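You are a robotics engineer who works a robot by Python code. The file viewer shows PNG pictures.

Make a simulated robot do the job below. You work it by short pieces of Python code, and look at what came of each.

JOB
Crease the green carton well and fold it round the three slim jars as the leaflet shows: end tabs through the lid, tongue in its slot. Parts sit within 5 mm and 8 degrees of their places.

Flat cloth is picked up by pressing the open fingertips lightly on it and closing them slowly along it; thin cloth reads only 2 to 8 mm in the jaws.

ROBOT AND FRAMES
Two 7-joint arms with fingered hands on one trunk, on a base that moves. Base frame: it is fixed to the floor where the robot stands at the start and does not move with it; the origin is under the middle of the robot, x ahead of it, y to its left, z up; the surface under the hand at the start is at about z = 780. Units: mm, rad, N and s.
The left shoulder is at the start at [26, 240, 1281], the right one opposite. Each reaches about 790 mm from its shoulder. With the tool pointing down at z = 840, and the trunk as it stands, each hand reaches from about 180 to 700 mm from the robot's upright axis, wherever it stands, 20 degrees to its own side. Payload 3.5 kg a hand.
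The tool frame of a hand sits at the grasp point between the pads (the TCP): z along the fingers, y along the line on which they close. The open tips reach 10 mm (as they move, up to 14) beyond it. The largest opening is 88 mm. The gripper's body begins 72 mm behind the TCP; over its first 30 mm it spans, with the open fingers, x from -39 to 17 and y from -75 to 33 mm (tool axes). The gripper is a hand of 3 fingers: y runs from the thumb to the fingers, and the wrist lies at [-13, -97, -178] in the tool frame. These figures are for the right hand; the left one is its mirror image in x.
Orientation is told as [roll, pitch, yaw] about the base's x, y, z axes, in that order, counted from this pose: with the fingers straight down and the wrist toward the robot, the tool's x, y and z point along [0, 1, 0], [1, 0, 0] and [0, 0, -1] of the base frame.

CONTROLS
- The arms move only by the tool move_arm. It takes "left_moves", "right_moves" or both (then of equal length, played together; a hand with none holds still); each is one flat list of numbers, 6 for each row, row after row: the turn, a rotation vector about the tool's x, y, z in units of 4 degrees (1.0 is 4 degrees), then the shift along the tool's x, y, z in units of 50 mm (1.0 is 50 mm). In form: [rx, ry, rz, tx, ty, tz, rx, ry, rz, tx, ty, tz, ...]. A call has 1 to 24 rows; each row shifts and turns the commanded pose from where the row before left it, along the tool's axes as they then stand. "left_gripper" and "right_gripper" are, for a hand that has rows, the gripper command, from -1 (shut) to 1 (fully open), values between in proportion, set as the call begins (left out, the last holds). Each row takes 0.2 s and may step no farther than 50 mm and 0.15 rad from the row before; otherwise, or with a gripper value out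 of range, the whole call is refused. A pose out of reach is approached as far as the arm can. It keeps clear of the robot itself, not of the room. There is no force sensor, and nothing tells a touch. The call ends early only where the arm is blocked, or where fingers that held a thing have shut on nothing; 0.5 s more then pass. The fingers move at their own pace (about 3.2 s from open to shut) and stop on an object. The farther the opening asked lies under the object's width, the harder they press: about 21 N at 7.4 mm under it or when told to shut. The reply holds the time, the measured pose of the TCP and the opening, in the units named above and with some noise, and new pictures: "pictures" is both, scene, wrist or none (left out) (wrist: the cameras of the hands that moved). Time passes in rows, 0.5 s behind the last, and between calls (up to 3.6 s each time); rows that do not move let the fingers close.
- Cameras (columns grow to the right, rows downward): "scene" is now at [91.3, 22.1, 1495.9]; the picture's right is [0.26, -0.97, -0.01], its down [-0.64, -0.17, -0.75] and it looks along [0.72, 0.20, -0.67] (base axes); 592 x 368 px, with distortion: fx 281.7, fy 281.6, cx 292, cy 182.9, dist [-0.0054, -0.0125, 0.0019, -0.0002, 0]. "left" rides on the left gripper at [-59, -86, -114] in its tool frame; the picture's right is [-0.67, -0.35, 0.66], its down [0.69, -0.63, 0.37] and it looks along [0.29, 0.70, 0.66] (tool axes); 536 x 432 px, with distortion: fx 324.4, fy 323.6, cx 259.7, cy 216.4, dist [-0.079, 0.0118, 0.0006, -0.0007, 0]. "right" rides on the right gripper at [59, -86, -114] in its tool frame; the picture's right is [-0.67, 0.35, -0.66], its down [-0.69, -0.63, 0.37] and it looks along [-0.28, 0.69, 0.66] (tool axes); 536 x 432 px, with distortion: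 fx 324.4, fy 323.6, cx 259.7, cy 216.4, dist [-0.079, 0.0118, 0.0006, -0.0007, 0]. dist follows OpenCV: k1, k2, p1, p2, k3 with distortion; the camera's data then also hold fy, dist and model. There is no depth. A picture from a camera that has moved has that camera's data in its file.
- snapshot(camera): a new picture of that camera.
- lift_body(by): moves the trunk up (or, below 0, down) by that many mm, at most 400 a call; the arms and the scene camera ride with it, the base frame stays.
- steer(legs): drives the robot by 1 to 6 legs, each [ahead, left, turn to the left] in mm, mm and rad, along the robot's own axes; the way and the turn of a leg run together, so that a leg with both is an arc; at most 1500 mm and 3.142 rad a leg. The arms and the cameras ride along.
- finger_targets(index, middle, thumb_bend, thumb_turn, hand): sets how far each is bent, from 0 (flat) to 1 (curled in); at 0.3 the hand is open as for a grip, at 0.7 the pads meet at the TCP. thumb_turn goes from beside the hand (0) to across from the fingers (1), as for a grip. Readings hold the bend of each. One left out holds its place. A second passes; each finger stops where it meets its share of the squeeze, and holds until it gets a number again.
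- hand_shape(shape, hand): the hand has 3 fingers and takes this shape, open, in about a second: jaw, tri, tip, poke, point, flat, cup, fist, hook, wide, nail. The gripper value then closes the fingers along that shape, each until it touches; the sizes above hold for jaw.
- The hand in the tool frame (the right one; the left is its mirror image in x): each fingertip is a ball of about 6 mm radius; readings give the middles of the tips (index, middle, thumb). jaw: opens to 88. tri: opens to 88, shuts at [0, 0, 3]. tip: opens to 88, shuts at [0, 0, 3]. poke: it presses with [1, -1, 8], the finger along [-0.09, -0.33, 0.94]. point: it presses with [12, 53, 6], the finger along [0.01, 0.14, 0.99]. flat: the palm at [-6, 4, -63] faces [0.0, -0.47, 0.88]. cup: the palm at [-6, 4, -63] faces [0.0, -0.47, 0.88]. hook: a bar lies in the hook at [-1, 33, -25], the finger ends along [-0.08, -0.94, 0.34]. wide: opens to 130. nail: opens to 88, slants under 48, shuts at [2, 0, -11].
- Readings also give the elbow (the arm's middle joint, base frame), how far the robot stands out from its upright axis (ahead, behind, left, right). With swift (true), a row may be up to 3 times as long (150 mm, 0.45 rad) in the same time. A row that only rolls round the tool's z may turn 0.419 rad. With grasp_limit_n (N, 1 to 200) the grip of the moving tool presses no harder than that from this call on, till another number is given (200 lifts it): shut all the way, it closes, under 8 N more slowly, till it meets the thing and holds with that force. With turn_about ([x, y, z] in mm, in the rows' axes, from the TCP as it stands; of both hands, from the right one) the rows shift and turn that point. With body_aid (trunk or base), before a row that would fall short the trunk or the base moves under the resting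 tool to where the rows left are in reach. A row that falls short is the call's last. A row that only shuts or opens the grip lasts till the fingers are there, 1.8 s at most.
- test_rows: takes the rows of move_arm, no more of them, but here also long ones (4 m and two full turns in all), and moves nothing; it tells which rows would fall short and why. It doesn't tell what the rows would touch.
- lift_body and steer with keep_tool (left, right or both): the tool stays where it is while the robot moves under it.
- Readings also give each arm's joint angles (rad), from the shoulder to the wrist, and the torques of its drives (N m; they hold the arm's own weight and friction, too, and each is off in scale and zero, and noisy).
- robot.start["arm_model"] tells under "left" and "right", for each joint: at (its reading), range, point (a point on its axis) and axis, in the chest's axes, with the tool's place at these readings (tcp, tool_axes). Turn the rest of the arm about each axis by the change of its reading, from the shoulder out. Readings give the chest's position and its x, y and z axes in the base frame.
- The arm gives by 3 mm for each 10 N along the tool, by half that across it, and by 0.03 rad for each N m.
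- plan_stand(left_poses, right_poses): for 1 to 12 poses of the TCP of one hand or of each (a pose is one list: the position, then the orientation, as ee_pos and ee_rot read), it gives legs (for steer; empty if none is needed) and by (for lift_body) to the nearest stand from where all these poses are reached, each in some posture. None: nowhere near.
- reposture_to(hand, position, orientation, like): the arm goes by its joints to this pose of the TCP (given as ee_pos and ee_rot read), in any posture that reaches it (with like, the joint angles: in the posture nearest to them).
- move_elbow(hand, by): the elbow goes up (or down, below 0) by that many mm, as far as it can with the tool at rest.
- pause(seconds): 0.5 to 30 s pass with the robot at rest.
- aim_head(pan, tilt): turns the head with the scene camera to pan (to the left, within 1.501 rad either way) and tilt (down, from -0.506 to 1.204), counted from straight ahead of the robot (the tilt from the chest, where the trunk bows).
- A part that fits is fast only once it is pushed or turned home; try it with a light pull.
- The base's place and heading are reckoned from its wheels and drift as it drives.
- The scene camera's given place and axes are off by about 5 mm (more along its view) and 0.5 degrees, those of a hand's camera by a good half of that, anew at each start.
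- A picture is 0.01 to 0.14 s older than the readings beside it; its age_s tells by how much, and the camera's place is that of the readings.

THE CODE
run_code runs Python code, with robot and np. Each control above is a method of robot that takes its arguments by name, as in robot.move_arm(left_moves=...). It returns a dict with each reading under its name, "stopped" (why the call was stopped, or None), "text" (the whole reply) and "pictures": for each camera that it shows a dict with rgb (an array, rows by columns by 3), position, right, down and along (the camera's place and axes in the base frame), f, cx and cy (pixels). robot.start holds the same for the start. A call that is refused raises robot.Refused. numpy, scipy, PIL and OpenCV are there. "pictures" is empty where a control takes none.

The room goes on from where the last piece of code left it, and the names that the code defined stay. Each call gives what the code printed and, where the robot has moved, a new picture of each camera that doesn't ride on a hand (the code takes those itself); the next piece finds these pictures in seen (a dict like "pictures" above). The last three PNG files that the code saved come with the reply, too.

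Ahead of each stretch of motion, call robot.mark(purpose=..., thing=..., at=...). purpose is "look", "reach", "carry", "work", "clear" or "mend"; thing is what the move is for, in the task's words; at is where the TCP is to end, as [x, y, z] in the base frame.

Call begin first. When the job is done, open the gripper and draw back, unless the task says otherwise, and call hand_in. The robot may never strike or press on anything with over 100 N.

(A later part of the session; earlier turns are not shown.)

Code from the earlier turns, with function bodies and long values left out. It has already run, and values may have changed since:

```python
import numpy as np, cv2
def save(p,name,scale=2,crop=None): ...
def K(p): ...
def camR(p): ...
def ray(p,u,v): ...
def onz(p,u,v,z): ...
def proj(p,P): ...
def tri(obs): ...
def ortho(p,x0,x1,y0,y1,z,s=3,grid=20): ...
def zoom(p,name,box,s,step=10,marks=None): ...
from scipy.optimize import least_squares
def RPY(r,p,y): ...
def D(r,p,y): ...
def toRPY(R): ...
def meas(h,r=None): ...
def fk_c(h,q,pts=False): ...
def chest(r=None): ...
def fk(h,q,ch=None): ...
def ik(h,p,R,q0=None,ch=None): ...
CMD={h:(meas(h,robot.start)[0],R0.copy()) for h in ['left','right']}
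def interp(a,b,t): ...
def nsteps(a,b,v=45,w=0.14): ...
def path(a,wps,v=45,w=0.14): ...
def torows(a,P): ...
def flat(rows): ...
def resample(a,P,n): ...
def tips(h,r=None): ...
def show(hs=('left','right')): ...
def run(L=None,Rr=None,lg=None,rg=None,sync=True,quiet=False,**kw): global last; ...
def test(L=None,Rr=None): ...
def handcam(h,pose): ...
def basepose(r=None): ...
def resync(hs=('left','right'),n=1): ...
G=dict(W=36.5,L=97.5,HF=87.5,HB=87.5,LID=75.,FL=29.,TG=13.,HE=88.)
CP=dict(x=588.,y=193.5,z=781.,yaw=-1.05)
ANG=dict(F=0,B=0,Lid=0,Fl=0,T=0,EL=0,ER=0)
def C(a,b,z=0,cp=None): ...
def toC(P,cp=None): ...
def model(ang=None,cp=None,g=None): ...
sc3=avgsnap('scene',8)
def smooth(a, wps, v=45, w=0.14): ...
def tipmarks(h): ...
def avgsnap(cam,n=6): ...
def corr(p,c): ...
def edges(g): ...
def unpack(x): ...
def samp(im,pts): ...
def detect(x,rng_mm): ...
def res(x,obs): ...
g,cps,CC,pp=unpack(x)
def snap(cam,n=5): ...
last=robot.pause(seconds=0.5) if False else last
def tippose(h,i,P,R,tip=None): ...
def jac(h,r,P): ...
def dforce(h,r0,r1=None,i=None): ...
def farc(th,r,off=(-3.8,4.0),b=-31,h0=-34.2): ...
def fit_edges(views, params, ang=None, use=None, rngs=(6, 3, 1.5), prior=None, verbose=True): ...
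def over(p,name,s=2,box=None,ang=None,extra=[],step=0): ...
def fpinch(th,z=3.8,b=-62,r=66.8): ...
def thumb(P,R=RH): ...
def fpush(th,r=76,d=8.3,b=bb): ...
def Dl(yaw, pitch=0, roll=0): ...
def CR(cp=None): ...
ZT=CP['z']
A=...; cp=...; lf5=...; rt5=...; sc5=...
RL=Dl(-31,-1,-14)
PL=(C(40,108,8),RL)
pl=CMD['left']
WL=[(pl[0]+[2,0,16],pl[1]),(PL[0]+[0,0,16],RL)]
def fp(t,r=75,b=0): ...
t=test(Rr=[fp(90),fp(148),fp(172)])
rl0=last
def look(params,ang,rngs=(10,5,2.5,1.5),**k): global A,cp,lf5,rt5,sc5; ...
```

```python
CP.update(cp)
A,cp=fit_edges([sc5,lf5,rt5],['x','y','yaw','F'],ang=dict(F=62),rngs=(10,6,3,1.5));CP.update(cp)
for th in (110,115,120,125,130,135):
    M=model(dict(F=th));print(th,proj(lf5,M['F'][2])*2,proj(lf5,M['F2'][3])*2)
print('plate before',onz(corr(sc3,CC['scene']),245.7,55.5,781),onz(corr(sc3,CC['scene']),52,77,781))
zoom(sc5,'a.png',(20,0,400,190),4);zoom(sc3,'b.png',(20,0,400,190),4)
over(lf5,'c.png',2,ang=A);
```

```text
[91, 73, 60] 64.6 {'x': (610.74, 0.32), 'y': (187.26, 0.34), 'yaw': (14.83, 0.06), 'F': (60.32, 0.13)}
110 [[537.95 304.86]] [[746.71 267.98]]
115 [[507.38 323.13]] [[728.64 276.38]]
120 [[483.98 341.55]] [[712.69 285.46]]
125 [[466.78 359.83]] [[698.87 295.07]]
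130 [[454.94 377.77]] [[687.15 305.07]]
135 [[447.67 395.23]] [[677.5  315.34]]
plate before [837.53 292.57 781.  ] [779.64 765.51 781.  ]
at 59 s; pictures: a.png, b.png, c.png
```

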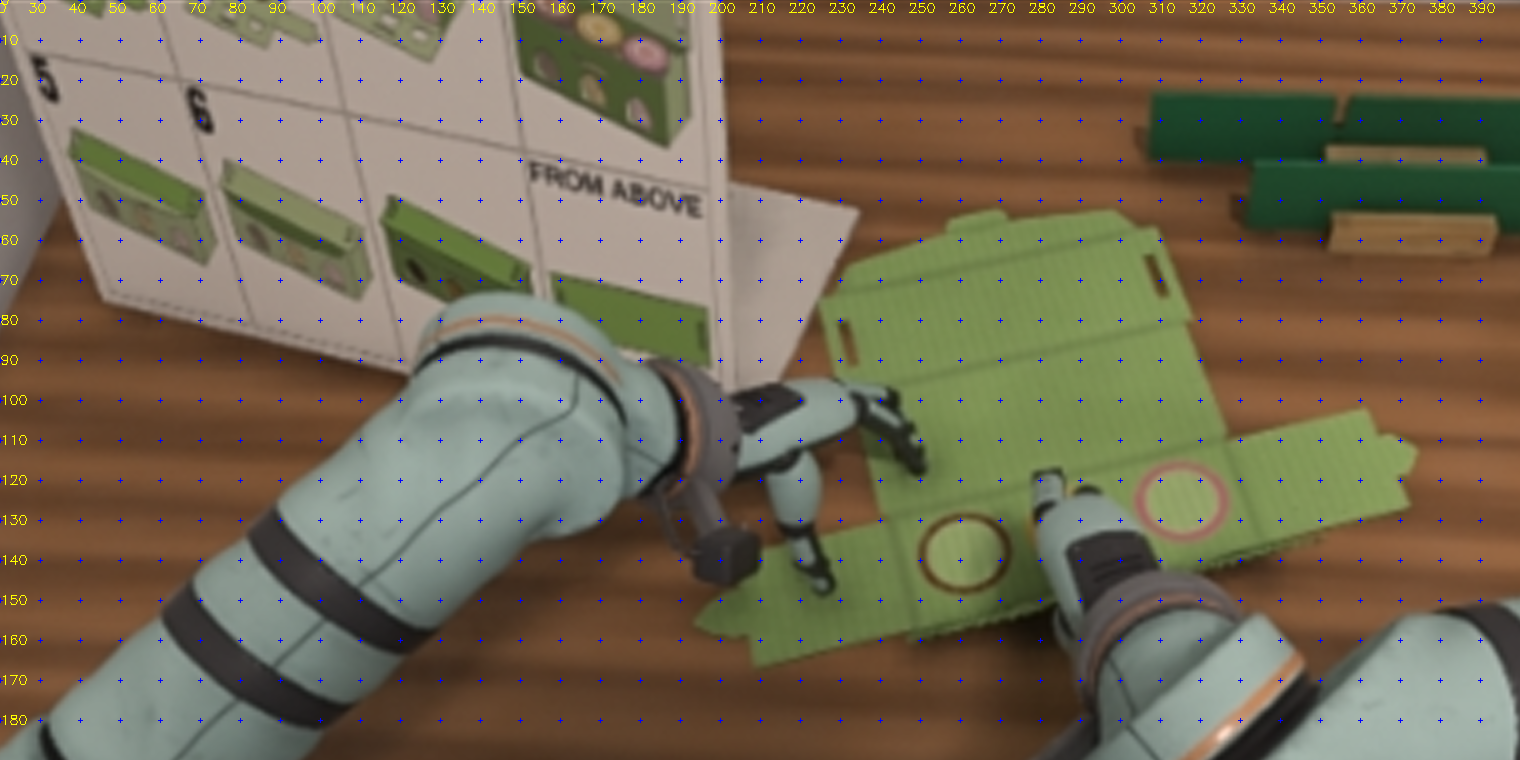

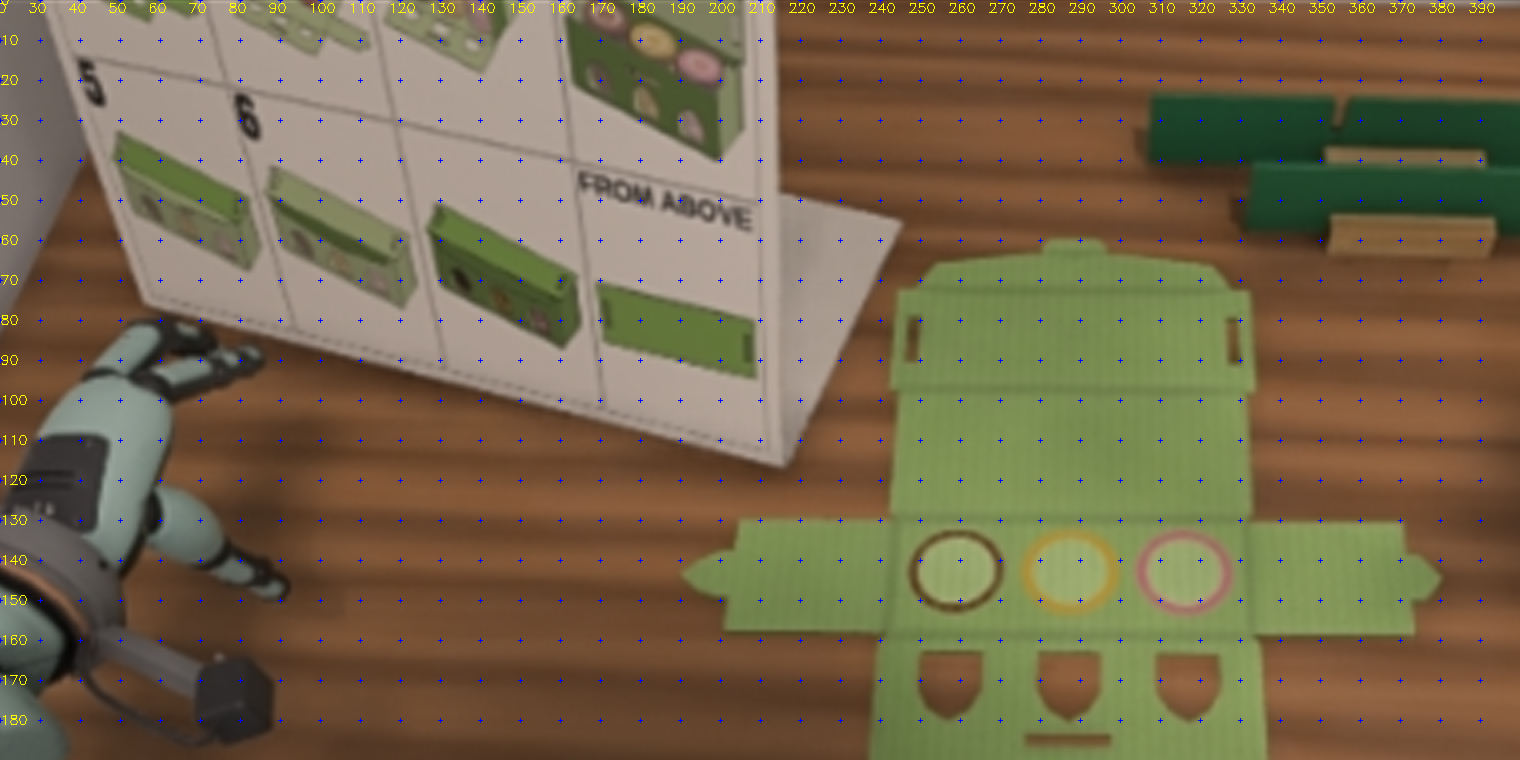

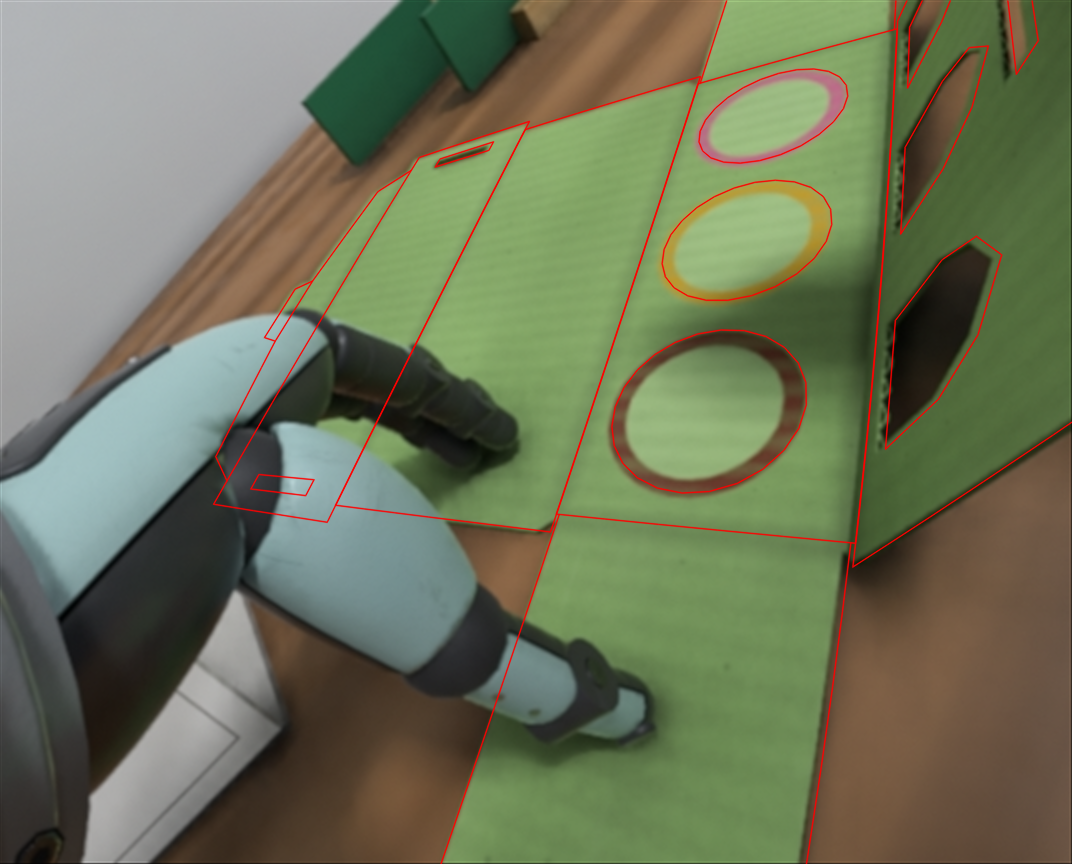

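```python
ANG['F']=60.3
def wallpose(th,r=74,b=0,cp=None,dp=0):
    cp=cp or CP;t=np.radians(th)
    P=C(-G['W']-r*np.cos(t)-1*np.sin(t),b,r*np.sin(t)-1*np.cos(t),cp);R=D(0,th-90+dp,cp['yaw'])
    return (P-R@np.array([0,0,3.]),R)
pr=CMD['right'];pl=CMD['left']
WR=[(pr[0]+[-12,-8,50],pr[1]),(np.array([590,40,905.]),D(0,-10,55)),(np.array([722,-20,850.]),D(0,-5,97))]
gp=wallpose(60.3,dp=5);gp0=wallpose(60.3,r=112,dp=5)
WL=[(pl[0]+[0,5,40],pl[1]),(np.array([570,290,900.]),D(0,-10,-15)),gp0]
t=test(Rr=WR);t2=test(L=WL+[gp])
for h,W in (('right',WR),('left',WL+[gp])):
    q=None
    for w in W:
        q,e=ik(h,w[0],w[1],q);print(h,q,round(e,1),fk(h,q)[2][[3,5]].round().tolist())
```

```text
every row is in reach
right fingertips at the last pose, as now bent (base frame): [[719.0, 6.0, 864.0], [730.0, -26.0, 889.0], [725.0, -50.0, 859.0]]
left hand would fall short: row 3, 4 (row 3: the arm would meet the other arm; short by 90.0 mm and 0.384 rad; the last pose is in reach with the trunk moved by 100.0 mm; with body_aid the robot looks for a place from which the rows are in reach)
left fingertips at the last pose, as now bent (base frame): [[579.0, 174.0, 862.0], [578.0, 188.0, 864.0], [503.0, 158.0, 826.0]]
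right [ 0.95  0.51 -1.23  2.37  0.84 -2.24  2.16] 0.0 [[444.0, -138.0, 967.0], [388.0, 135.0, 1037.0]]
right [ 0.6   1.02 -0.52  2.17  1.47 -1.16  0.32] 0.1 [[347.0, -287.0, 1008.0], [528.0, -71.0, 1063.0]]
right [ 1.02  0.6  -0.41  0.93  2.16 -1.94 -0.82] 0.0 [[463.0, -165.0, 1012.0], [748.0, -130.0, 1019.0]]
left [ 0.53  0.74 -0.53  2.    1.23 -1.34  0.79] 0.0 [[352.0, 603.0, 939.0], [551.0, 404.0, 997.0]]
left [ 0.48  0.51 -0.54  2.4   0.86 -2.02  1.35] 0.0 [[342.0, 545.0, 895.0], [451.0, 335.0, 1058.0]]
left [ 0.43 -0.05 -1.08  2.04  0.01 -2.42  1.95] 0.0 [[301.0, 376.0, 858.0], [360.0, 134.0, 1001.0]]
left [ 0.45  0.02 -1.08  1.96  0.01 -2.31  1.99] 0.0 [[312.0, 396.0, 858.0], [378.0, 139.0, 968.0]]
at 59 s; pictures: scene
```

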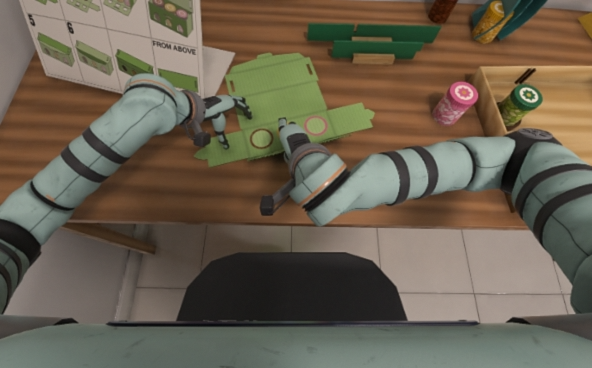

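```python
CT=dict(CP);CT.update(x=545,y=205,yaw=-20)
WR=[(pr[0]+[-12,-8,50],pr[1]),(np.array([585,50,905.]),D(0,-10,50)),(np.array([695,-40,850.]),D(0,-4,77))]
Rp=smooth(pr,WR,30,0.12);Lp=smooth(pl,WL,24,0.09)
print(len(Rp),len(Lp))
Lp=[pl]*3+Lp
robot.mark(purpose='reach',thing='green carton: front wall',at=list(gp[0]))
run(L=Lp,Rr=Rp,lg=-0.25,sync=False)
last=robot.hand_shape(shape='flat',hand='right');print(last['right_fingertips'],last['right_bend'],last['left_fingertips'])
look(['x','y','yaw','F'],dict(F=60.3));CP.update(cp)
over(lf5,'a.png',2,ang=A,extra=tipmarks('left'));over(rt5,'b.png',2,ang=A,extra=tipmarks('right'));
```

```text
13 14
STOPPED time_s: 60.4
left_ee_pos: [609.2, 304.0, 826.4]
left_ee_rot: [-0.227, -0.023, -0.528]
left_opening: 32.1
left_shape: jaw
left_bend: [0.56, 0.55, 0.57, 1.0]
left_fingertips: [[-5.2, 22.8, 2.2], [9.3, 21.6, 2.6], [0.4, -22.3, 2.2]]
left_joint angles: [0.52, 0.756, -0.536, 2.018, 1.201, -1.332, 0.803]
left_joint torques: [12.51, 4.95, 3.31, 2.33, 0.11, 0.21, -0.07]
left_elbow: [353.1, 604.3, 939.8]
right_ee_pos: [544.2, 119.1, 901.8]
right_ee_rot: [-0.005, -0.214, 0.572]
right_opening: 43.9
right_shape: nail
right_bend: [0.57, 0.93, 0.38, 1.0]
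right_fingertips: [[0.8, 28.2, -10.6], [-7.2, -2.8, -38.7], [-0.2, -27.9, -11.0]]
right_joint angles: [1.086, 0.993, -1.23, 2.456, 0.791, -1.438, 1.639]
right_joint torques: [9.45, 4.04, 5.07, 1.64, -0.32, 0.13, -0.06]
right_elbow: [432.4, -249.2, 1068.5]
left joints allow a turn about the tool's z of: [4.712, -1.222]
right joints allow a turn about the tool's z of: [0.873, -0.873]
trunk travel left (down, up): [-224.0, 230.0]
robot x, y, heading: [154.9, 187.4, -0.009]
stands out: [512.0, 261.0, 496.0, 495.0]
chest position: [166.2, 185.8, 1146.7]
chest axes: [[0.9897, -0.0107, -0.143], [0.0109, 0.9999, 0.0005], [0.143, -0.0021, 0.9897]]
head pan, tilt: [0.002, 1.051]
stopped in row 5 (left hand): the held thing left the tool; the commanded pose is now the measured one
Traceback (most recent call last):
  File "code35", line 8, in <module>
    run(L=Lp,Rr=Rp,lg=-0.25,sync=False)
    ~~~^^^^^^^^^^^^^^^^^^^^^^^^^^^^^^^^
  File "code7", line 51, in run
    raise RuntimeError('stopped')
RuntimeError: stopped
at 60 s; pictures: scene
```

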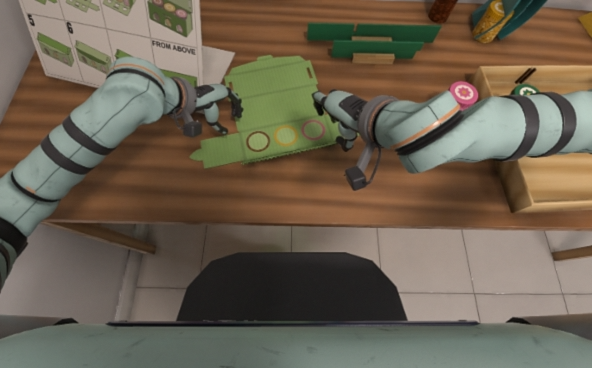

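```python
CP.update(yaw=12,x=607)
look(['x','y','yaw','F'],dict(F=60.3));CP.update(cp)
A,cp=fit_edges([sc5,lf5,rt5],['x','y','yaw','F'],ang=dict(F=60.3));CP.update(cp)
gp=wallpose(60.3,dp=5);gp0=wallpose(60.3,r=112,dp=5)
run(L=smooth(CMD['left'],[(np.array([570,280,900.]),D(0,-10,-15)),gp0],26,0.1),Rr=smooth(CMD['right'],WR[1:],30,0.12),sync=False)
last=robot.hand_shape(shape='flat',hand='right');print(last['right_fingertips'],last['right_bend'],last['left_fingertips'])
look(['x','y','yaw','F'],dict(F=60.3));CP.update(cp)
over(lf5,'a.png',2,ang=A,extra=tipmarks('left'));over(rt5,'b.png',2,ang=A,extra=tipmarks('right'));
```

```text
[74, 99, 74] 59.7 {'x': (601.19, 0.32), 'y': (193.35, 0.34), 'yaw': (12.85, 0.06), 'F': (60.0, 0.11)}
t 60.4
[73, 99, 73] 56.8 {'x': (601.19, 0.32), 'y': (193.33, 0.34), 'yaw': (12.86, 0.06), 'F': (60.0, 0.11)}
left pos [510.9 176.9 879.2] err [ 1.17  4.46 -1.12] rpy [  0.  -24.8  12.5] rerr 0.33 open 33.1 
   q [0.463, 0.042, -1.136, 2.142, 0.154, -2.538, 2.066] tau [7.12, -4.16, 0.82, 3.14, -0.29, -0.18, 0.0] elbow [316.0, 401.0, 859.4]
right pos [693.8 -38.9 852.2] err [-1.2  1.1  2.2] rpy [ 0.1 -4.1 76.9] rerr 0.1 open 43.9 
   q [1.215, 1.11, -1.285, 1.408, 2.443, -0.993, -0.876] tau [12.54, 6.38, 5.3, 0.55, 0.3, 0.24, 0.02] elbow [436.0, -265.0, 1110.7]
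[[8.9, 79.2, -19.4], [-8.7, 85.8, -12.6], [42.1, 42.6, -38.4]] [0.02, 0.03, 0.34, 0.19] [[-5.2, 22.8, 2.2], [9.3, 23.5, 3.7], [0.3, -22.9, 2.3]]
[103, 70, 70] 46.1 {'x': (601.44, 0.36), 'y': (194.19, 0.37), 'yaw': (12.93, 0.07), 'F': (59.56, 0.17)}
t 64.3
at 64 s; pictures: scene, a.png, b.png
```

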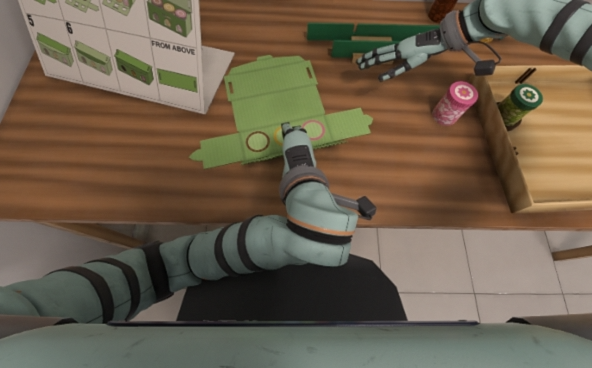

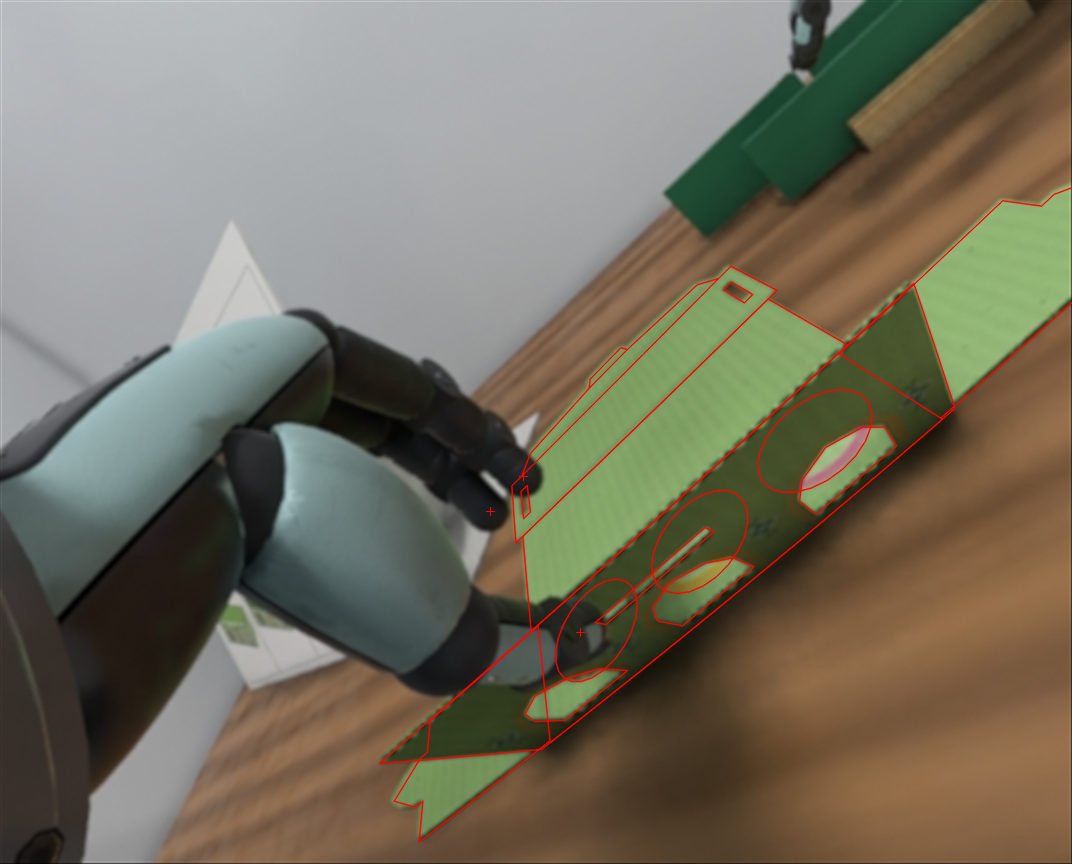

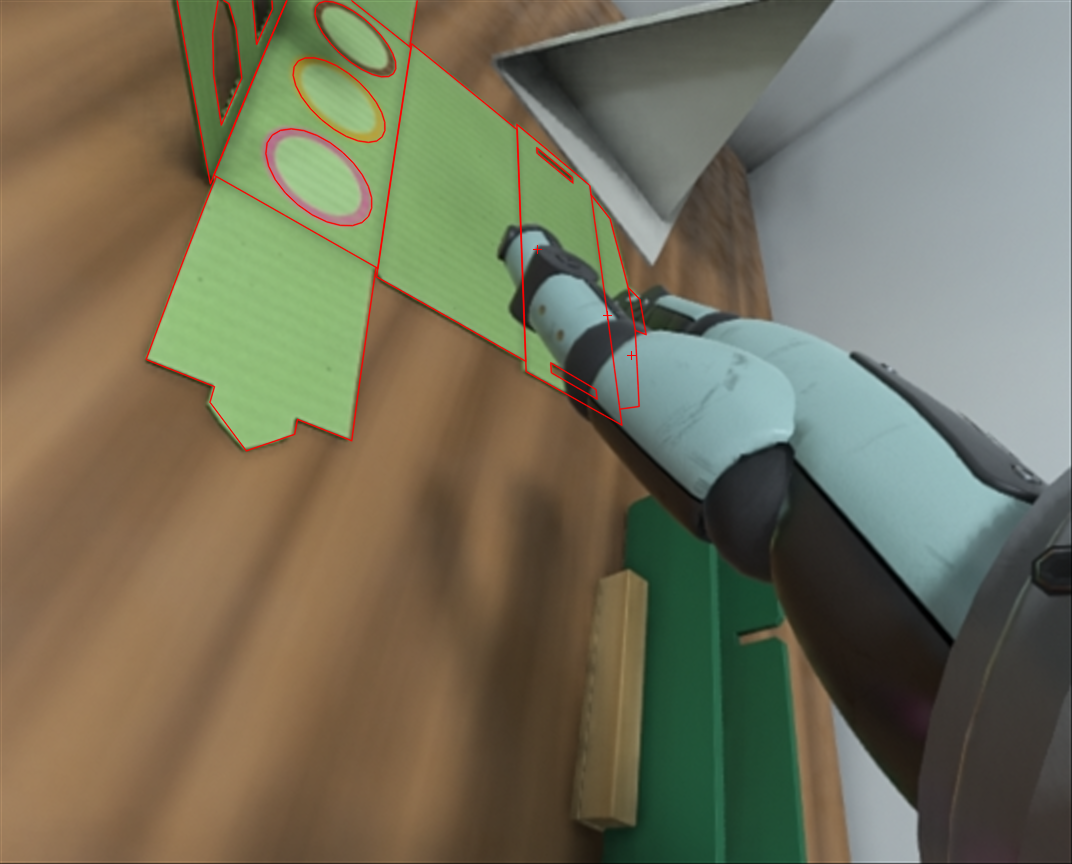

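```python
CMD['left']=meas('left');CMD['right']=(CMD['right'][0]+[-1,1,1.8],CMD['right'][1])
CP.update(x=601.3,y=193.7,yaw=12.9);ANG['F']=60
CT=dict(CP);CT.update(x=548,y=185,yaw=-10)
gp=wallpose(60,dp=3)
C1=dict(CP);C1.update(x=585,y=188,yaw=7)
WL=[wallpose(66,r=74.5,cp=C1,dp=3),wallpose(76,r=74.5,cp=CT,dp=3)]
FT=np.array([-1.6,49.5,2.7])
def fing(P,R): return tippose('right',0,P,R,FT)
RB=D(0,20,5)
hov=fing(C(250,-58,75,CT),RB)
t=test(L=[gp]+WL+[wallpose(66,r=74.5,cp=CT,dp=3)]);t2=test(Rr=[hov,fing(C(245,-58,6,CT),RB)])
assert 'every row' in t and 'every row' in t2
robot.mark(purpose='reach',thing='green carton: front wall',at=list(gp[0]))
run(L=path(CMD['left'],[gp],12),quiet=True)
run(L=[gp]*2,lg=-1,grasp_limit_n=200);print(last['left_fingertips'])
last=robot.hand_shape(shape='jaw',hand='right')
robot.mark(purpose='carry',thing='green carton',at=list(WL[-1][0]))
run(L=smooth(gp,WL,8,0.04),Rr=smooth(CMD['right'],[(np.array([700,20,880.]),D(0,6,50)),hov],20,0.11))
CP.update(CT);CP.update(pitch=-7,z=ZT+4.5)
look(['x','y','z','yaw','pitch','roll','F','B','Lid'],dict(F=66,B=-3,Lid=-1));CP.update(cp)
over(sc5,'a.png',4,(150,30,450,240),ang=A);over(rt5,'b.png',2,ang=A,extra=tipmarks('right'));print(model(A)['Fl'])
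```

```text
every row is in reach
left fingertips at the last pose, as now bent (base frame): [[500.0, 187.0, 858.0], [503.0, 200.0, 858.0], [459.0, 199.0, 843.0]]
every row is in reach
right fingertips at the last pose, as now bent (base frame): [[814.0, 99.0, 796.0], [820.0, 81.0, 788.0], [784.0, 129.0, 826.0]]
left pos [524.2 175.8 848.5] err [-3.58 -1.06  1.44] rpy [  0.  -26.8  13.1] rerr 0.33 open 0.2 
   q [0.492, 0.105, -1.173, 2.046, 0.105, -2.423, 2.128] tau [8.39, -3.54, 1.24, 3.46, -0.29, -0.2, 0.07] elbow [326.1, 417.1, 861.9]
[[-4.2, 2.4, 2.2], [10.2, 3.8, 3.2], [-1.0, -6.2, 1.6]]
left pos [491.4 195.5 858.9] err [-1.68  0.82  3.11] rpy [ -0.2 -10.9  -9.7] rerr 0.33 open 0.2 
   q [0.503, 0.302, -1.052, 2.368, 0.56, -2.316, 1.827] tau [8.11, -1.76, 1.55, 2.7, -0.21, -0.07, 0.0] elbow [338.7, 476.5, 869.6]
right pos [739.5  83.  873.7] err [ 0.93  0.91 -1.57] rpy [ 0.  20.2  5.3] rerr 0.32 open 83.1 
   q [1.819, 0.649, -1.923, 1.285, 1.972, -1.014, 1.176] tau [15.48, 4.97, 4.61, -1.67, -0.14, 0.19, -0.03] elbow [515.4, -107.9, 1204.6]
[8, 16, 1] 11.4 {'x': (551.79, 1.36), 'y': (192.47, 0.73), 'z': (788.6, 1.4), 'yaw': (-9.16, 0.34), 'pitch': (6.6, 1.24), 'roll': (-1.08, 0.31), 'F': (46.49, 1.72), 'B': (-1.1, 4.52), 'Lid': (15.47, 7.59)}
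t 71.9
[[730.79  65.7  784.6 ]
 [752.09  73.5  787.1 ]
 [771.27 137.29 787.08]
 [777.55 176.79 786.33]
 [779.1  243.33 783.88]
 [761.25 257.26 780.97]]
at 72 s; pictures: scene, a.png, b.png
```

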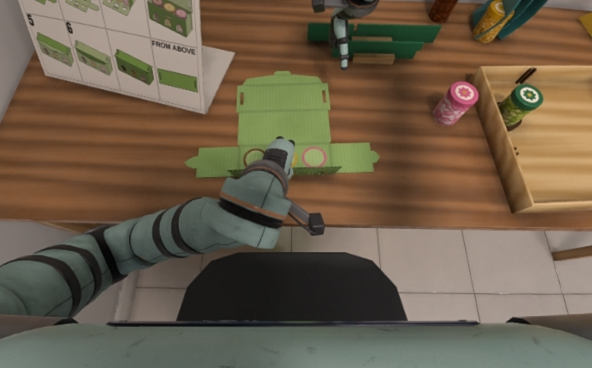

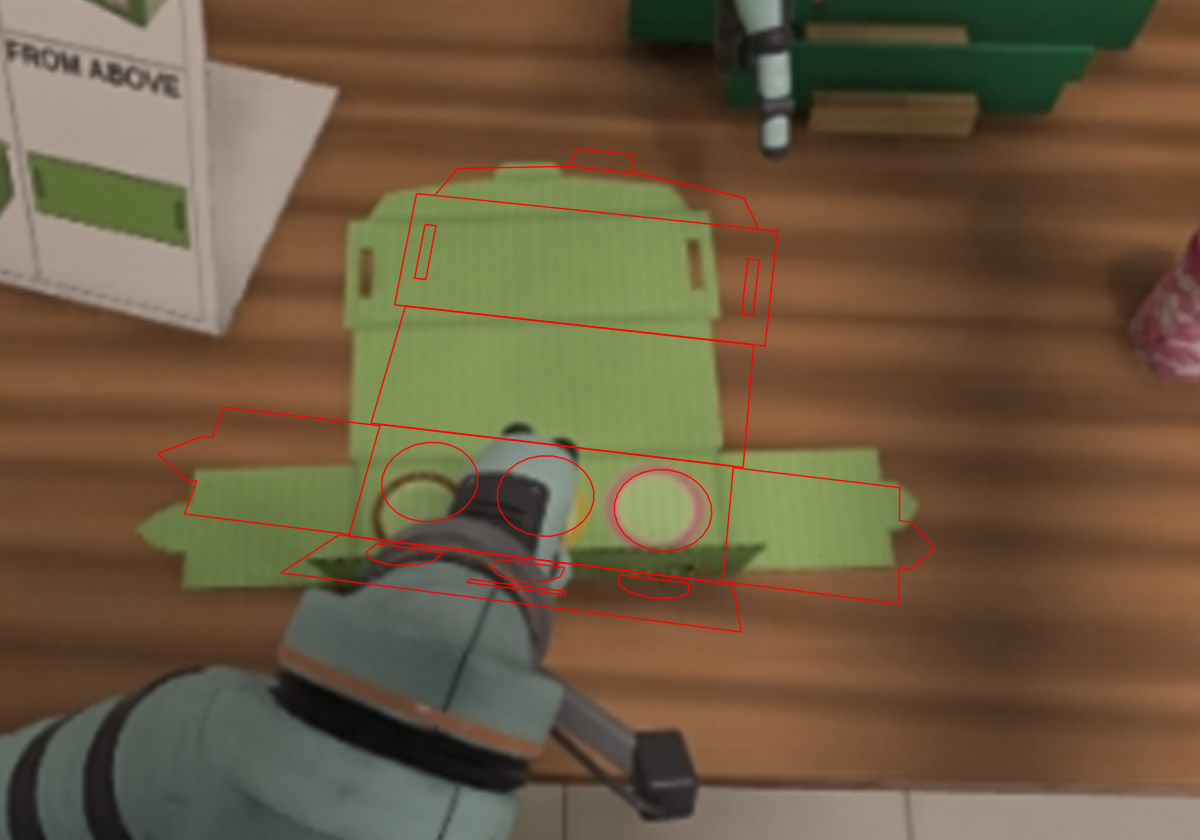

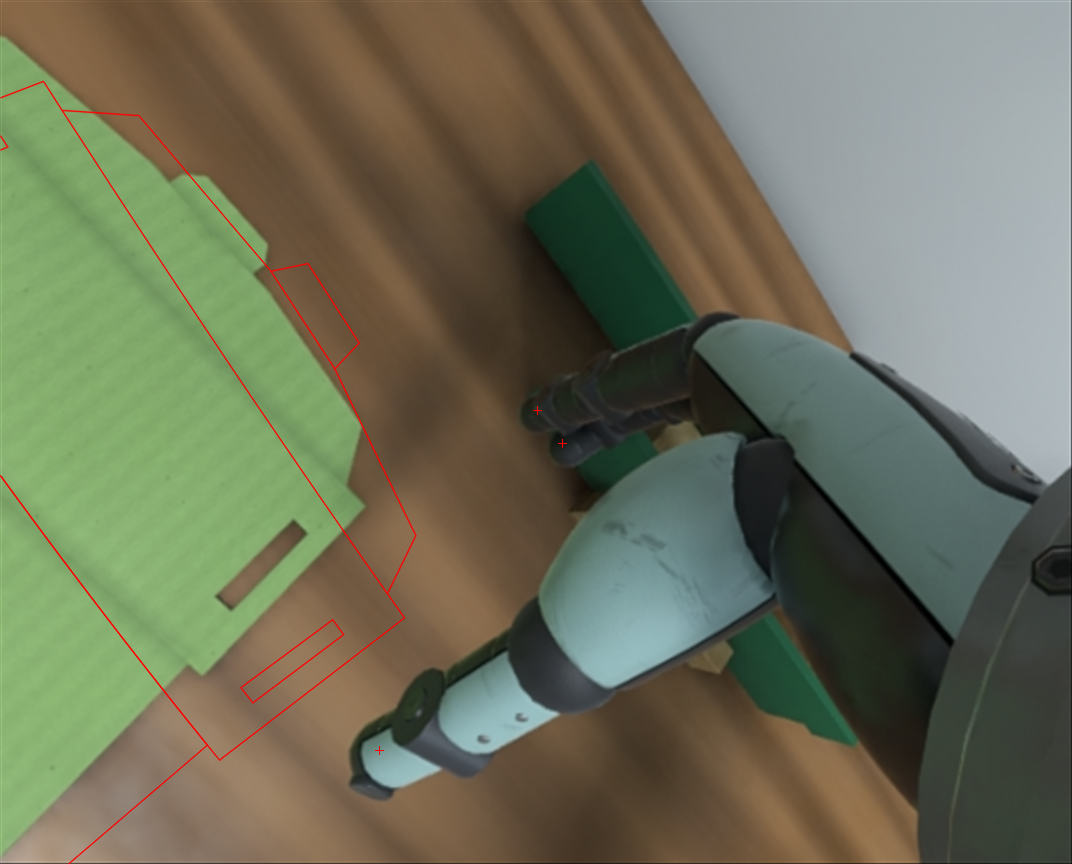

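```python
CP.update(x=545,y=196,z=ZT+3,yaw=1.7,pitch=-3,roll=0)
for i in range(2):
    A,cp=fit_edges([sc5,lf5,rt5],['x','y','z','yaw','pitch','roll','F','B','Lid'],dict(F=72,B=-2,Lid=-1) if i==0 else A,rngs=(12,6,3,1.5),prior=dict(Lid=2,B=3,roll=3));CP.update(cp)
over(sc5,'a.png',4,(150,30,450,240),ang=A);over(rt5,'b.png',2,ang=A,extra=tipmarks('right'));over(lf5,'c.png',2,ang=A);print(model(A)['Fl'],last['left_fingertips'])
```

```text
[91, 53, 27] 50.9 {'x': (546.3, 0.37), 'y': (193.74, 0.35), 'z': (783.55, 0.55), 'yaw': (2.19, 0.09), 'pitch': (-0.01, 0.35), 'roll': (1.83, 0.14), 'F': (72.09, 0.51), 'B': (-1.91, 0.72), 'Lid': (3.29, 1.06)}
[90, 50, 26] 38.8 {'x': (546.12, 0.38), 'y': (193.76, 0.35), 'z': (783.42, 0.56), 'yaw': (2.16, 0.09), 'pitch': (0.52, 0.38), 'roll': (1.63, 0.15), 'F': (71.72, 0.53), 'B': (-2.07, 0.74), 'Lid': (5.04, 1.09)}
[[747.85 104.33 779.55]
 [767.41 116.04 780.72]
 [773.92 182.3  782.99]
 [772.42 222.25 784.13]
 [760.96 287.85 785.63]
 [740.58 298.12 785.09]] [[-4.2, 2.4, 2.2], [9.5, 1.9, 2.9], [0.0, -5.9, 2.0]]
at 72 s; pictures: a.png, b.png, c.png
```

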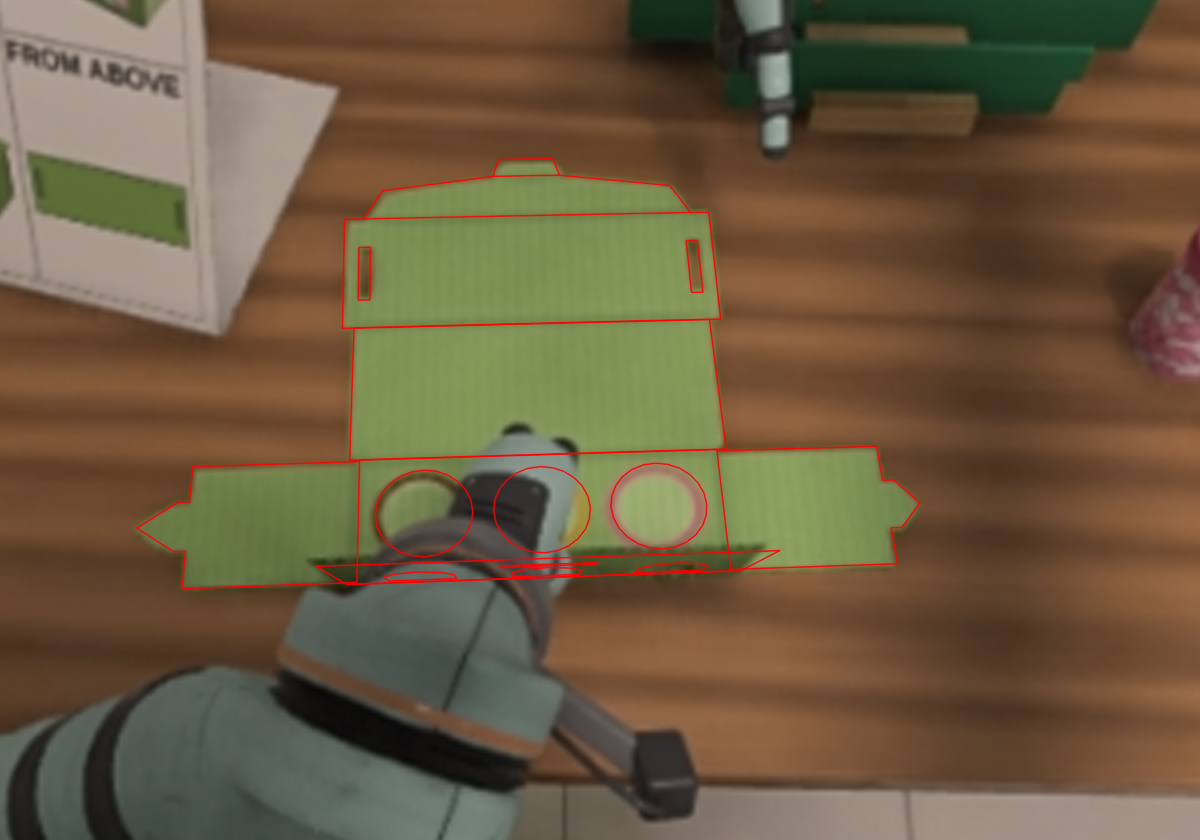

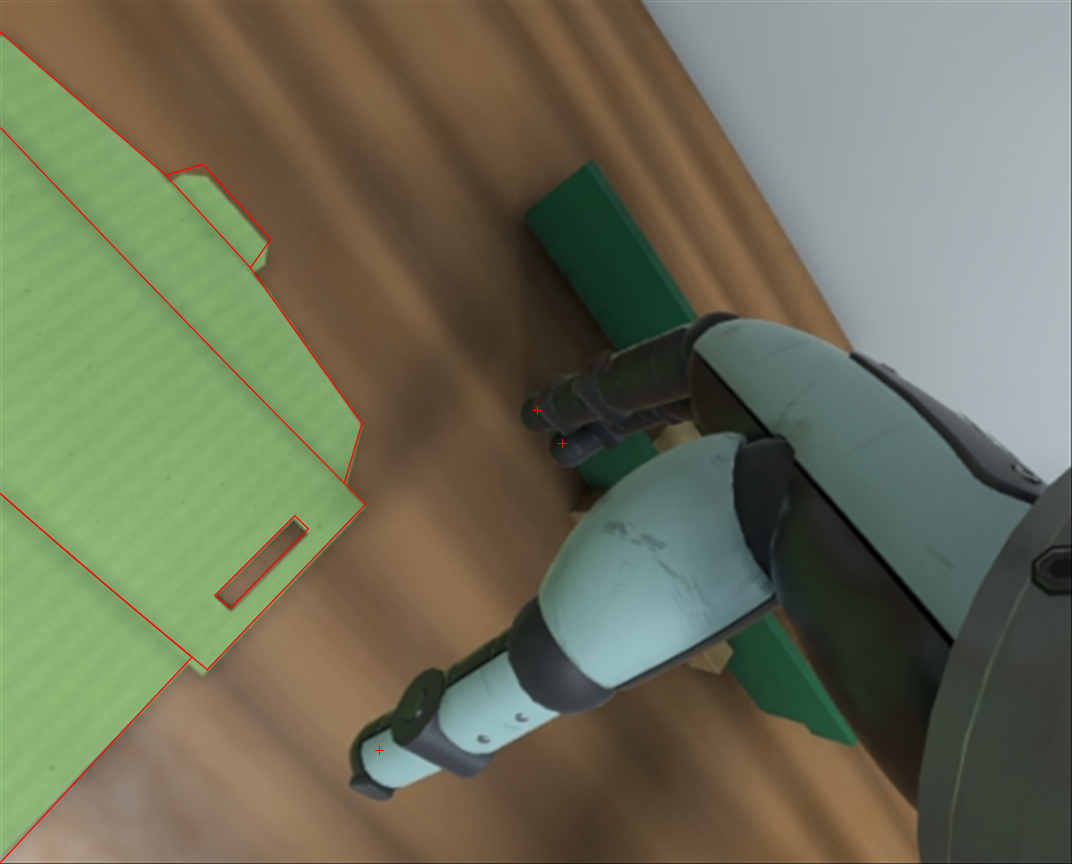

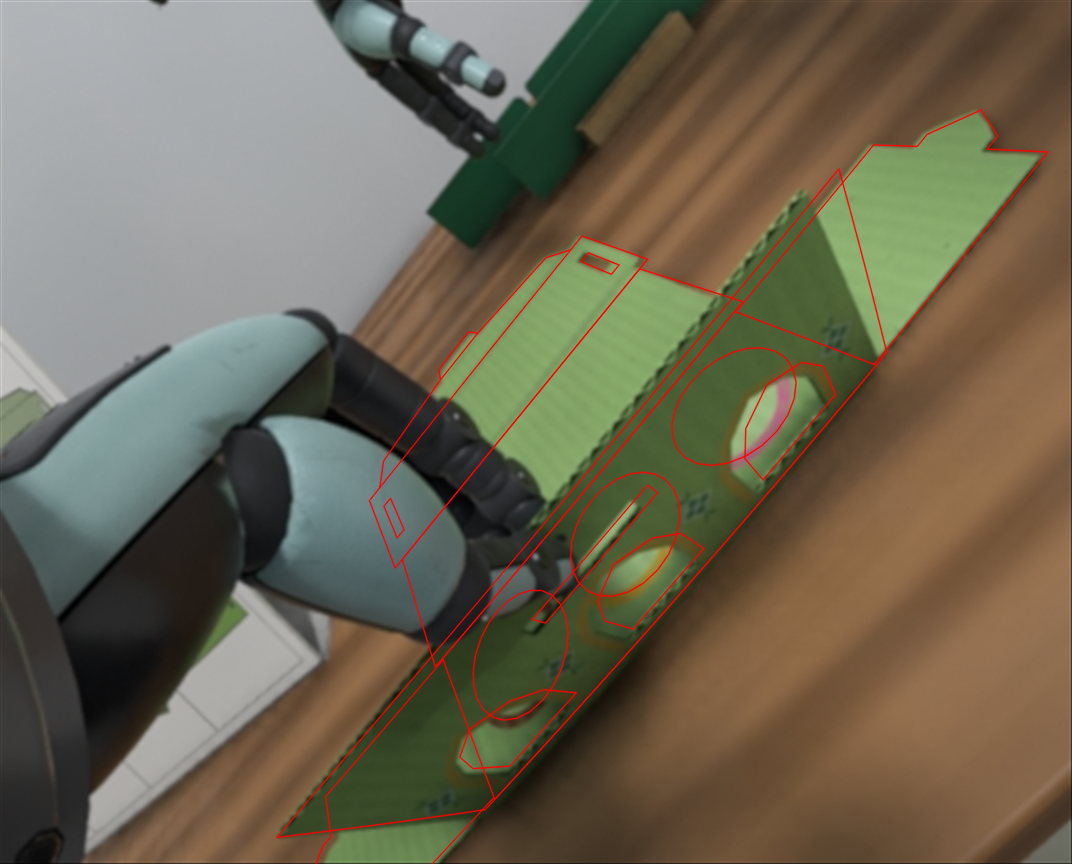

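```python
def fit_pts(obs,params,ang=None,prior=None):
    A0=dict(ANG);A0.update(ang or {});cp0=dict(CP)
    def un(x):
        A=dict(A0);cp=dict(cp0)
        for k,v in zip(params,x):(cp if k in cp else A)[k]=float(v)
        return A,cp
    x0=np.array([cp0[k] if k in cp0 else A0[k] for k in params],float);sg=np.array([(prior or {}).get(k,30) for k in params],float)
    def rs(x):
        M=model(*un(x));return np.r_[np.concatenate([proj(p,M[k][i])[0]-uv for p,k,i,uv in obs]),(x-x0)/sg]
    s=least_squares(rs,x0);sd=np.sqrt(np.diag(np.linalg.inv(s.jac.T@s.jac)))
    print({k:(round(float(v),1),round(float(e),1)) for k,v,e in zip(params,s.x,sd)},'res',s.fun[:2*len(obs)].round(1));return un(s.x)
h=lambda u,v:(u/2,v/2);s4=lambda u,v:(u/4+150,v/4+30)
obs=[(lf5,'F',1,h(802,191)),(lf5,'ER',1,h(1047,154)),(lf5,'ER',7,h(874,146)),(lf5,'Lid',1,h(582,237)),(sc5,'F',1,s4(765,546)),(sc5,'F',2,s4(307,558)),(sc5,'ER',1,s4(894,566)),(sc5,'ER',7,s4(879,449)),(sc5,'EL',1,s4(183,589)),(sc5,'EL',7,s4(195,470)),(sc5,'Lid',1,s4(710,211)),(sc5,'Lid',2,s4(347,223)),(rt5,'Lid',1,h(364,507)),(rt5,'Lid',0,h(203,675)),(rt5,'Fl',1,h(362,427)),(rt5,'Fl',2,h(255,273)),(rt5,'Fl',3,h(170,182))]
A,cp=fit_pts(obs,['x','y','z','yaw','pitch','roll','F','B','Lid','EL','ER'],A,prior=dict(Lid=2,B=3,EL=1,ER=1));CP.update(cp)
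print(model(A)['Fl'],model(A)['base'])
```

```text
{'x': (546.7, 0.3), 'y': (196.6, 0.4), 'z': (778.6, 1.0), 'yaw': (1.0, 0.1), 'pitch': (1.1, 0.9), 'roll': (-0.6, 0.3), 'F': (74.6, 1.3), 'B': (-0.6, 1.4), 'Lid': (4.2, 1.7), 'EL': (0.1, 0.9), 'ER': (-0.0, 0.8)} res [ 0.5 -0.3  0.2  0.2 -0.3 -0.4  0.4 -1.6 -0.6 -0.9 -1.  -0.2 -0.3  0.1 -1.2 -0.1 -0.1  0.2  0.1  0.1  0.1  0.4  0.3  0.3  0.3  0.7  0.  -1.4  0.1  0.1 -1.2
 -0.2  0.3  0.2]
[[746.73 103.3  779.73]
 [766.5  114.68 780.52]
 [774.27 180.83 780.23]
 [773.53 220.82 779.81]
 [763.33 286.64 778.72]
 [743.15 297.26 777.71]] [[512.28  99.68 780.28]
 [584.65 101.   778.92]
 [581.1  293.56 776.91]
 [508.72 292.24 778.27]
 [512.28  99.68 780.28]]
at 72 s; pictures: none, as the robot has not moved
```

```python
CP.update(z=ZT,pitch=0,roll=0)
A,cp=fit_edges([sc5,lf5,rt5],['x','y','yaw','F'],dict(F=75),rngs=(6,3,1.5));CP.update(cp);CF=dict(CP)
CMD['left']=meas('left')
FTL=np.array([2.2,28,3.])
def rock(th,r=72,d=6.5,yaw=-12):
    t=np.radians(th);return tippose('left',0,C(-G['W']-r*np.cos(t)+d*np.sin(t),0,r*np.sin(t)+d*np.cos(t),CF),D(0,0,yaw),FTL)
W=[rock(64,73),rock(56),rock(50),rock(45)]
t=test(L=W);assert 'every row' in t
robot.mark(purpose='work',thing='green carton: rock the flap up',at=list(W[-1][0]))
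run(L=[CMD['left']]*2+path(CMD['left'],W,7,0.04),lg=0.0)
CP.update(pitch=-7,z=ZT+4.5)
look(['x','y','z','yaw','pitch','roll','F','B','Lid'],dict(F=53,B=-3,Lid=-1),prior=dict(Lid=1,B=3,roll=1));CP.update(cp)
over(lf5,'a.png',2,ang=A);over(rt5,'b.png',2,ang=A,extra=tipmarks('right'));print(model(A)['Fl'])
```

```text
[86, 51, 29] 27.9 {'x': (546.75, 0.35), 'y': (196.5, 0.38), 'yaw': (1.41, 0.08), 'F': (74.58, 0.19)}
every row is in reach
left fingertips at the last pose, as now bent (base frame): [[439.0, 192.0, 836.0], [440.0, 205.0, 835.0], [431.0, 196.0, 836.0]]
left pos [436.6 197.5 838.9] err [ 0.19 -0.64 -0.41] rpy [ -0.1  -0.1 -12.2] rerr 0.22 open 42.8 
   q [0.34, 0.215, -1.035, 2.409, 0.691, -2.477, 1.799] tau [5.69, -2.05, 0.73, 3.0, -0.1, 0.0, -0.04] elbow [285.3, 456.5, 851.5]
[129, 73, 28] 60.5 {'x': (547.61, 0.42), 'y': (196.92, 0.4), 'z': (780.0, 0.54), 'yaw': (0.99, 0.08), 'pitch': (-2.91, 0.32), 'roll': (-0.01, 0.12), 'F': (46.99, 0.41), 'B': (-2.95, 0.57), 'Lid': (0.23, 0.81)}
t 76.1
[[747.61 103.37 782.05]
 [767.42 114.71 782.12]
 [775.27 180.86 782.13]
 [774.58 220.85 782.13]
 [764.44 286.69 782.09]
 [744.25 297.34 782.02]]
at 76 s; pictures: scene, a.png, b.png
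```

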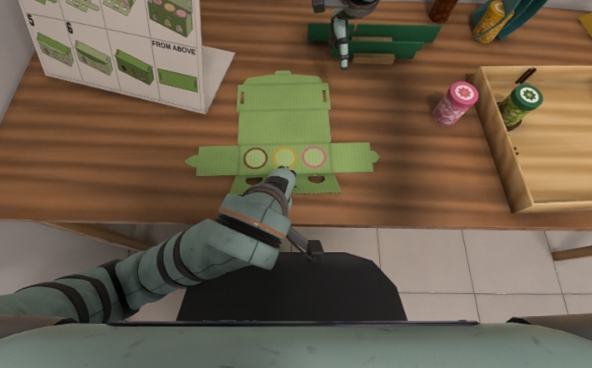

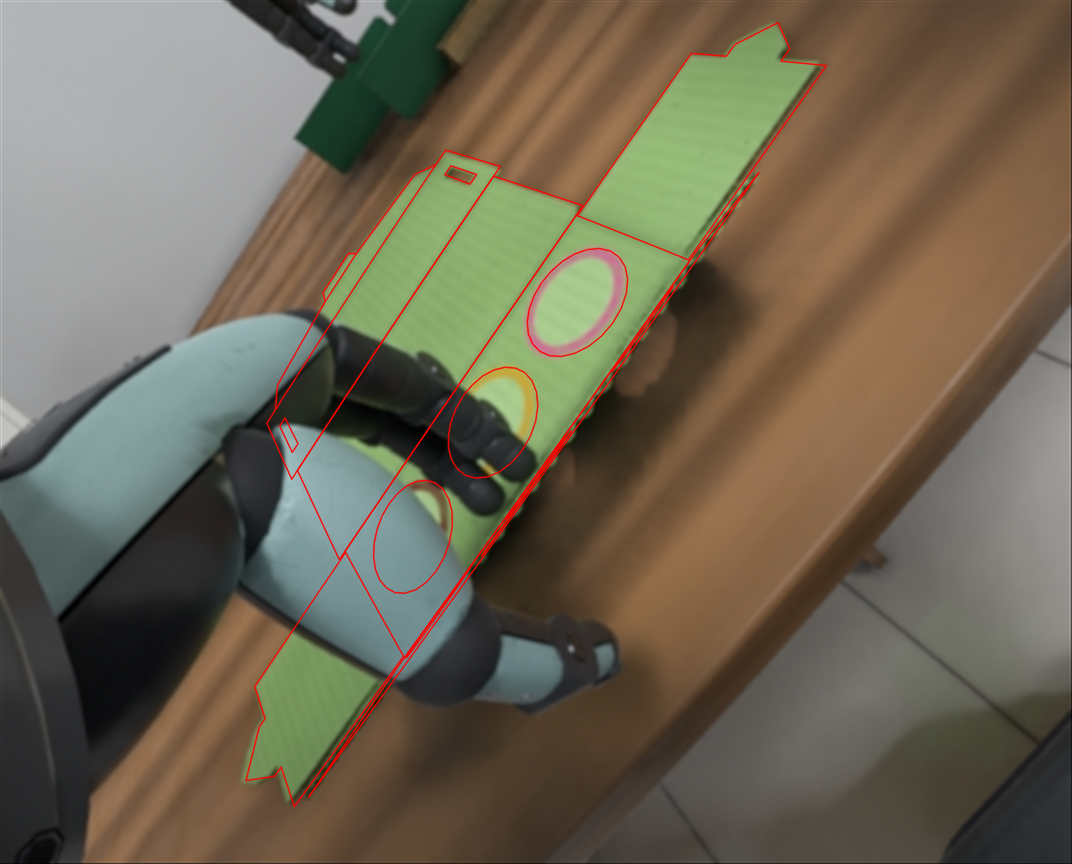

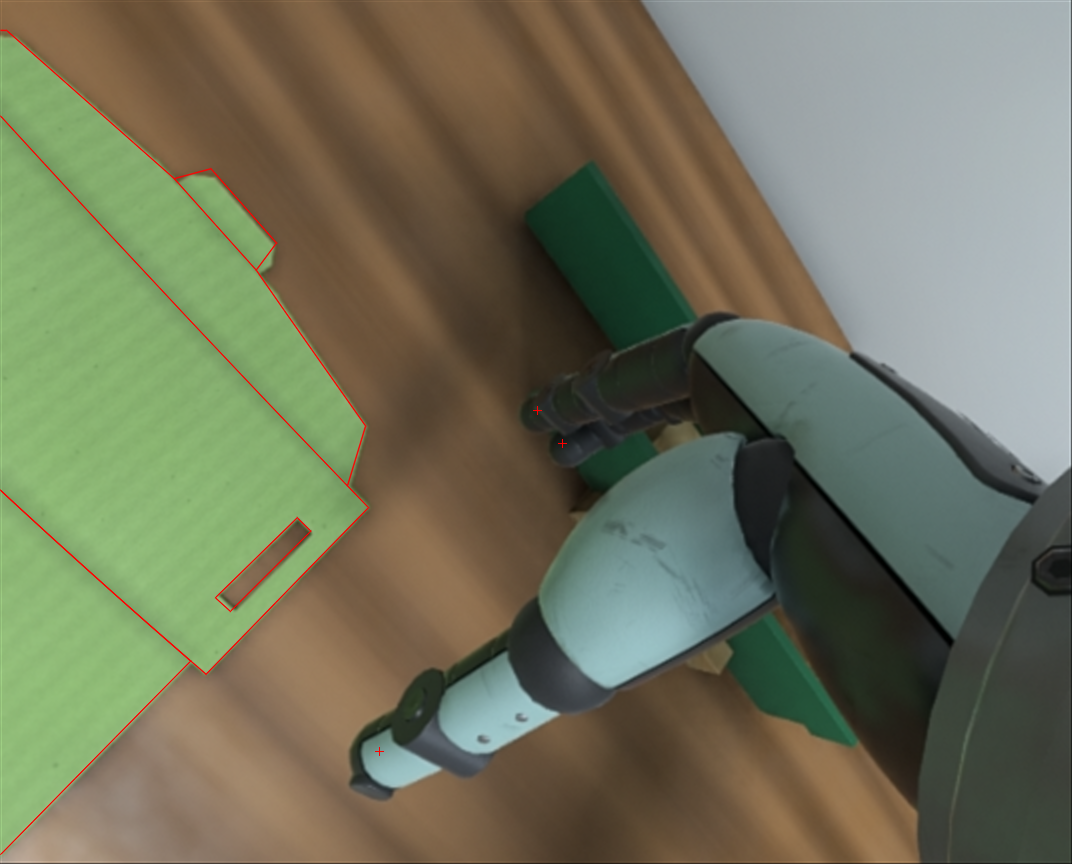

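```python
RB=D(0,20,4)
W=[rock(38),rock(31)]
Pd=fing(C(238,-52,9,CF),RB)
t=test(L=W,Rr=[Pd]);assert 'every row' in t
run(L=path(CMD['left'],W,4),Rr=smooth(CMD['right'],[fing(C(240,-56,45,CF),RB),Pd],12))
CP.update(pitch=-11,z=ZT+7)
look(['x','y','z','yaw','pitch','roll','F','B','Lid'],dict(F=42,B=-6,Lid=-2),rngs=(14,8,4,1.5),prior=dict(Lid=1,B=3,roll=1));CP.update(cp)
over(lf5,'a.png',2,ang=A);over(rt5,'b.png',2,ang=A,extra=tipmarks('right'));print(model(A)['Fl'])
```

```text
Traceback (most recent call last):
  File "code41", line 5, in <module>
    t=test(L=W,Rr=[Pd]);assert 'every row' in t
  File "code7", line 58, in test
    t=robot.test_rows(**a)['text'];print(t);return t
      ~~~~~~~~~~~~~~~^^^^^
Refused: give rows for one hand, or as many for the one as for the other
at 76 s; pictures: none, as the robot has not moved
```

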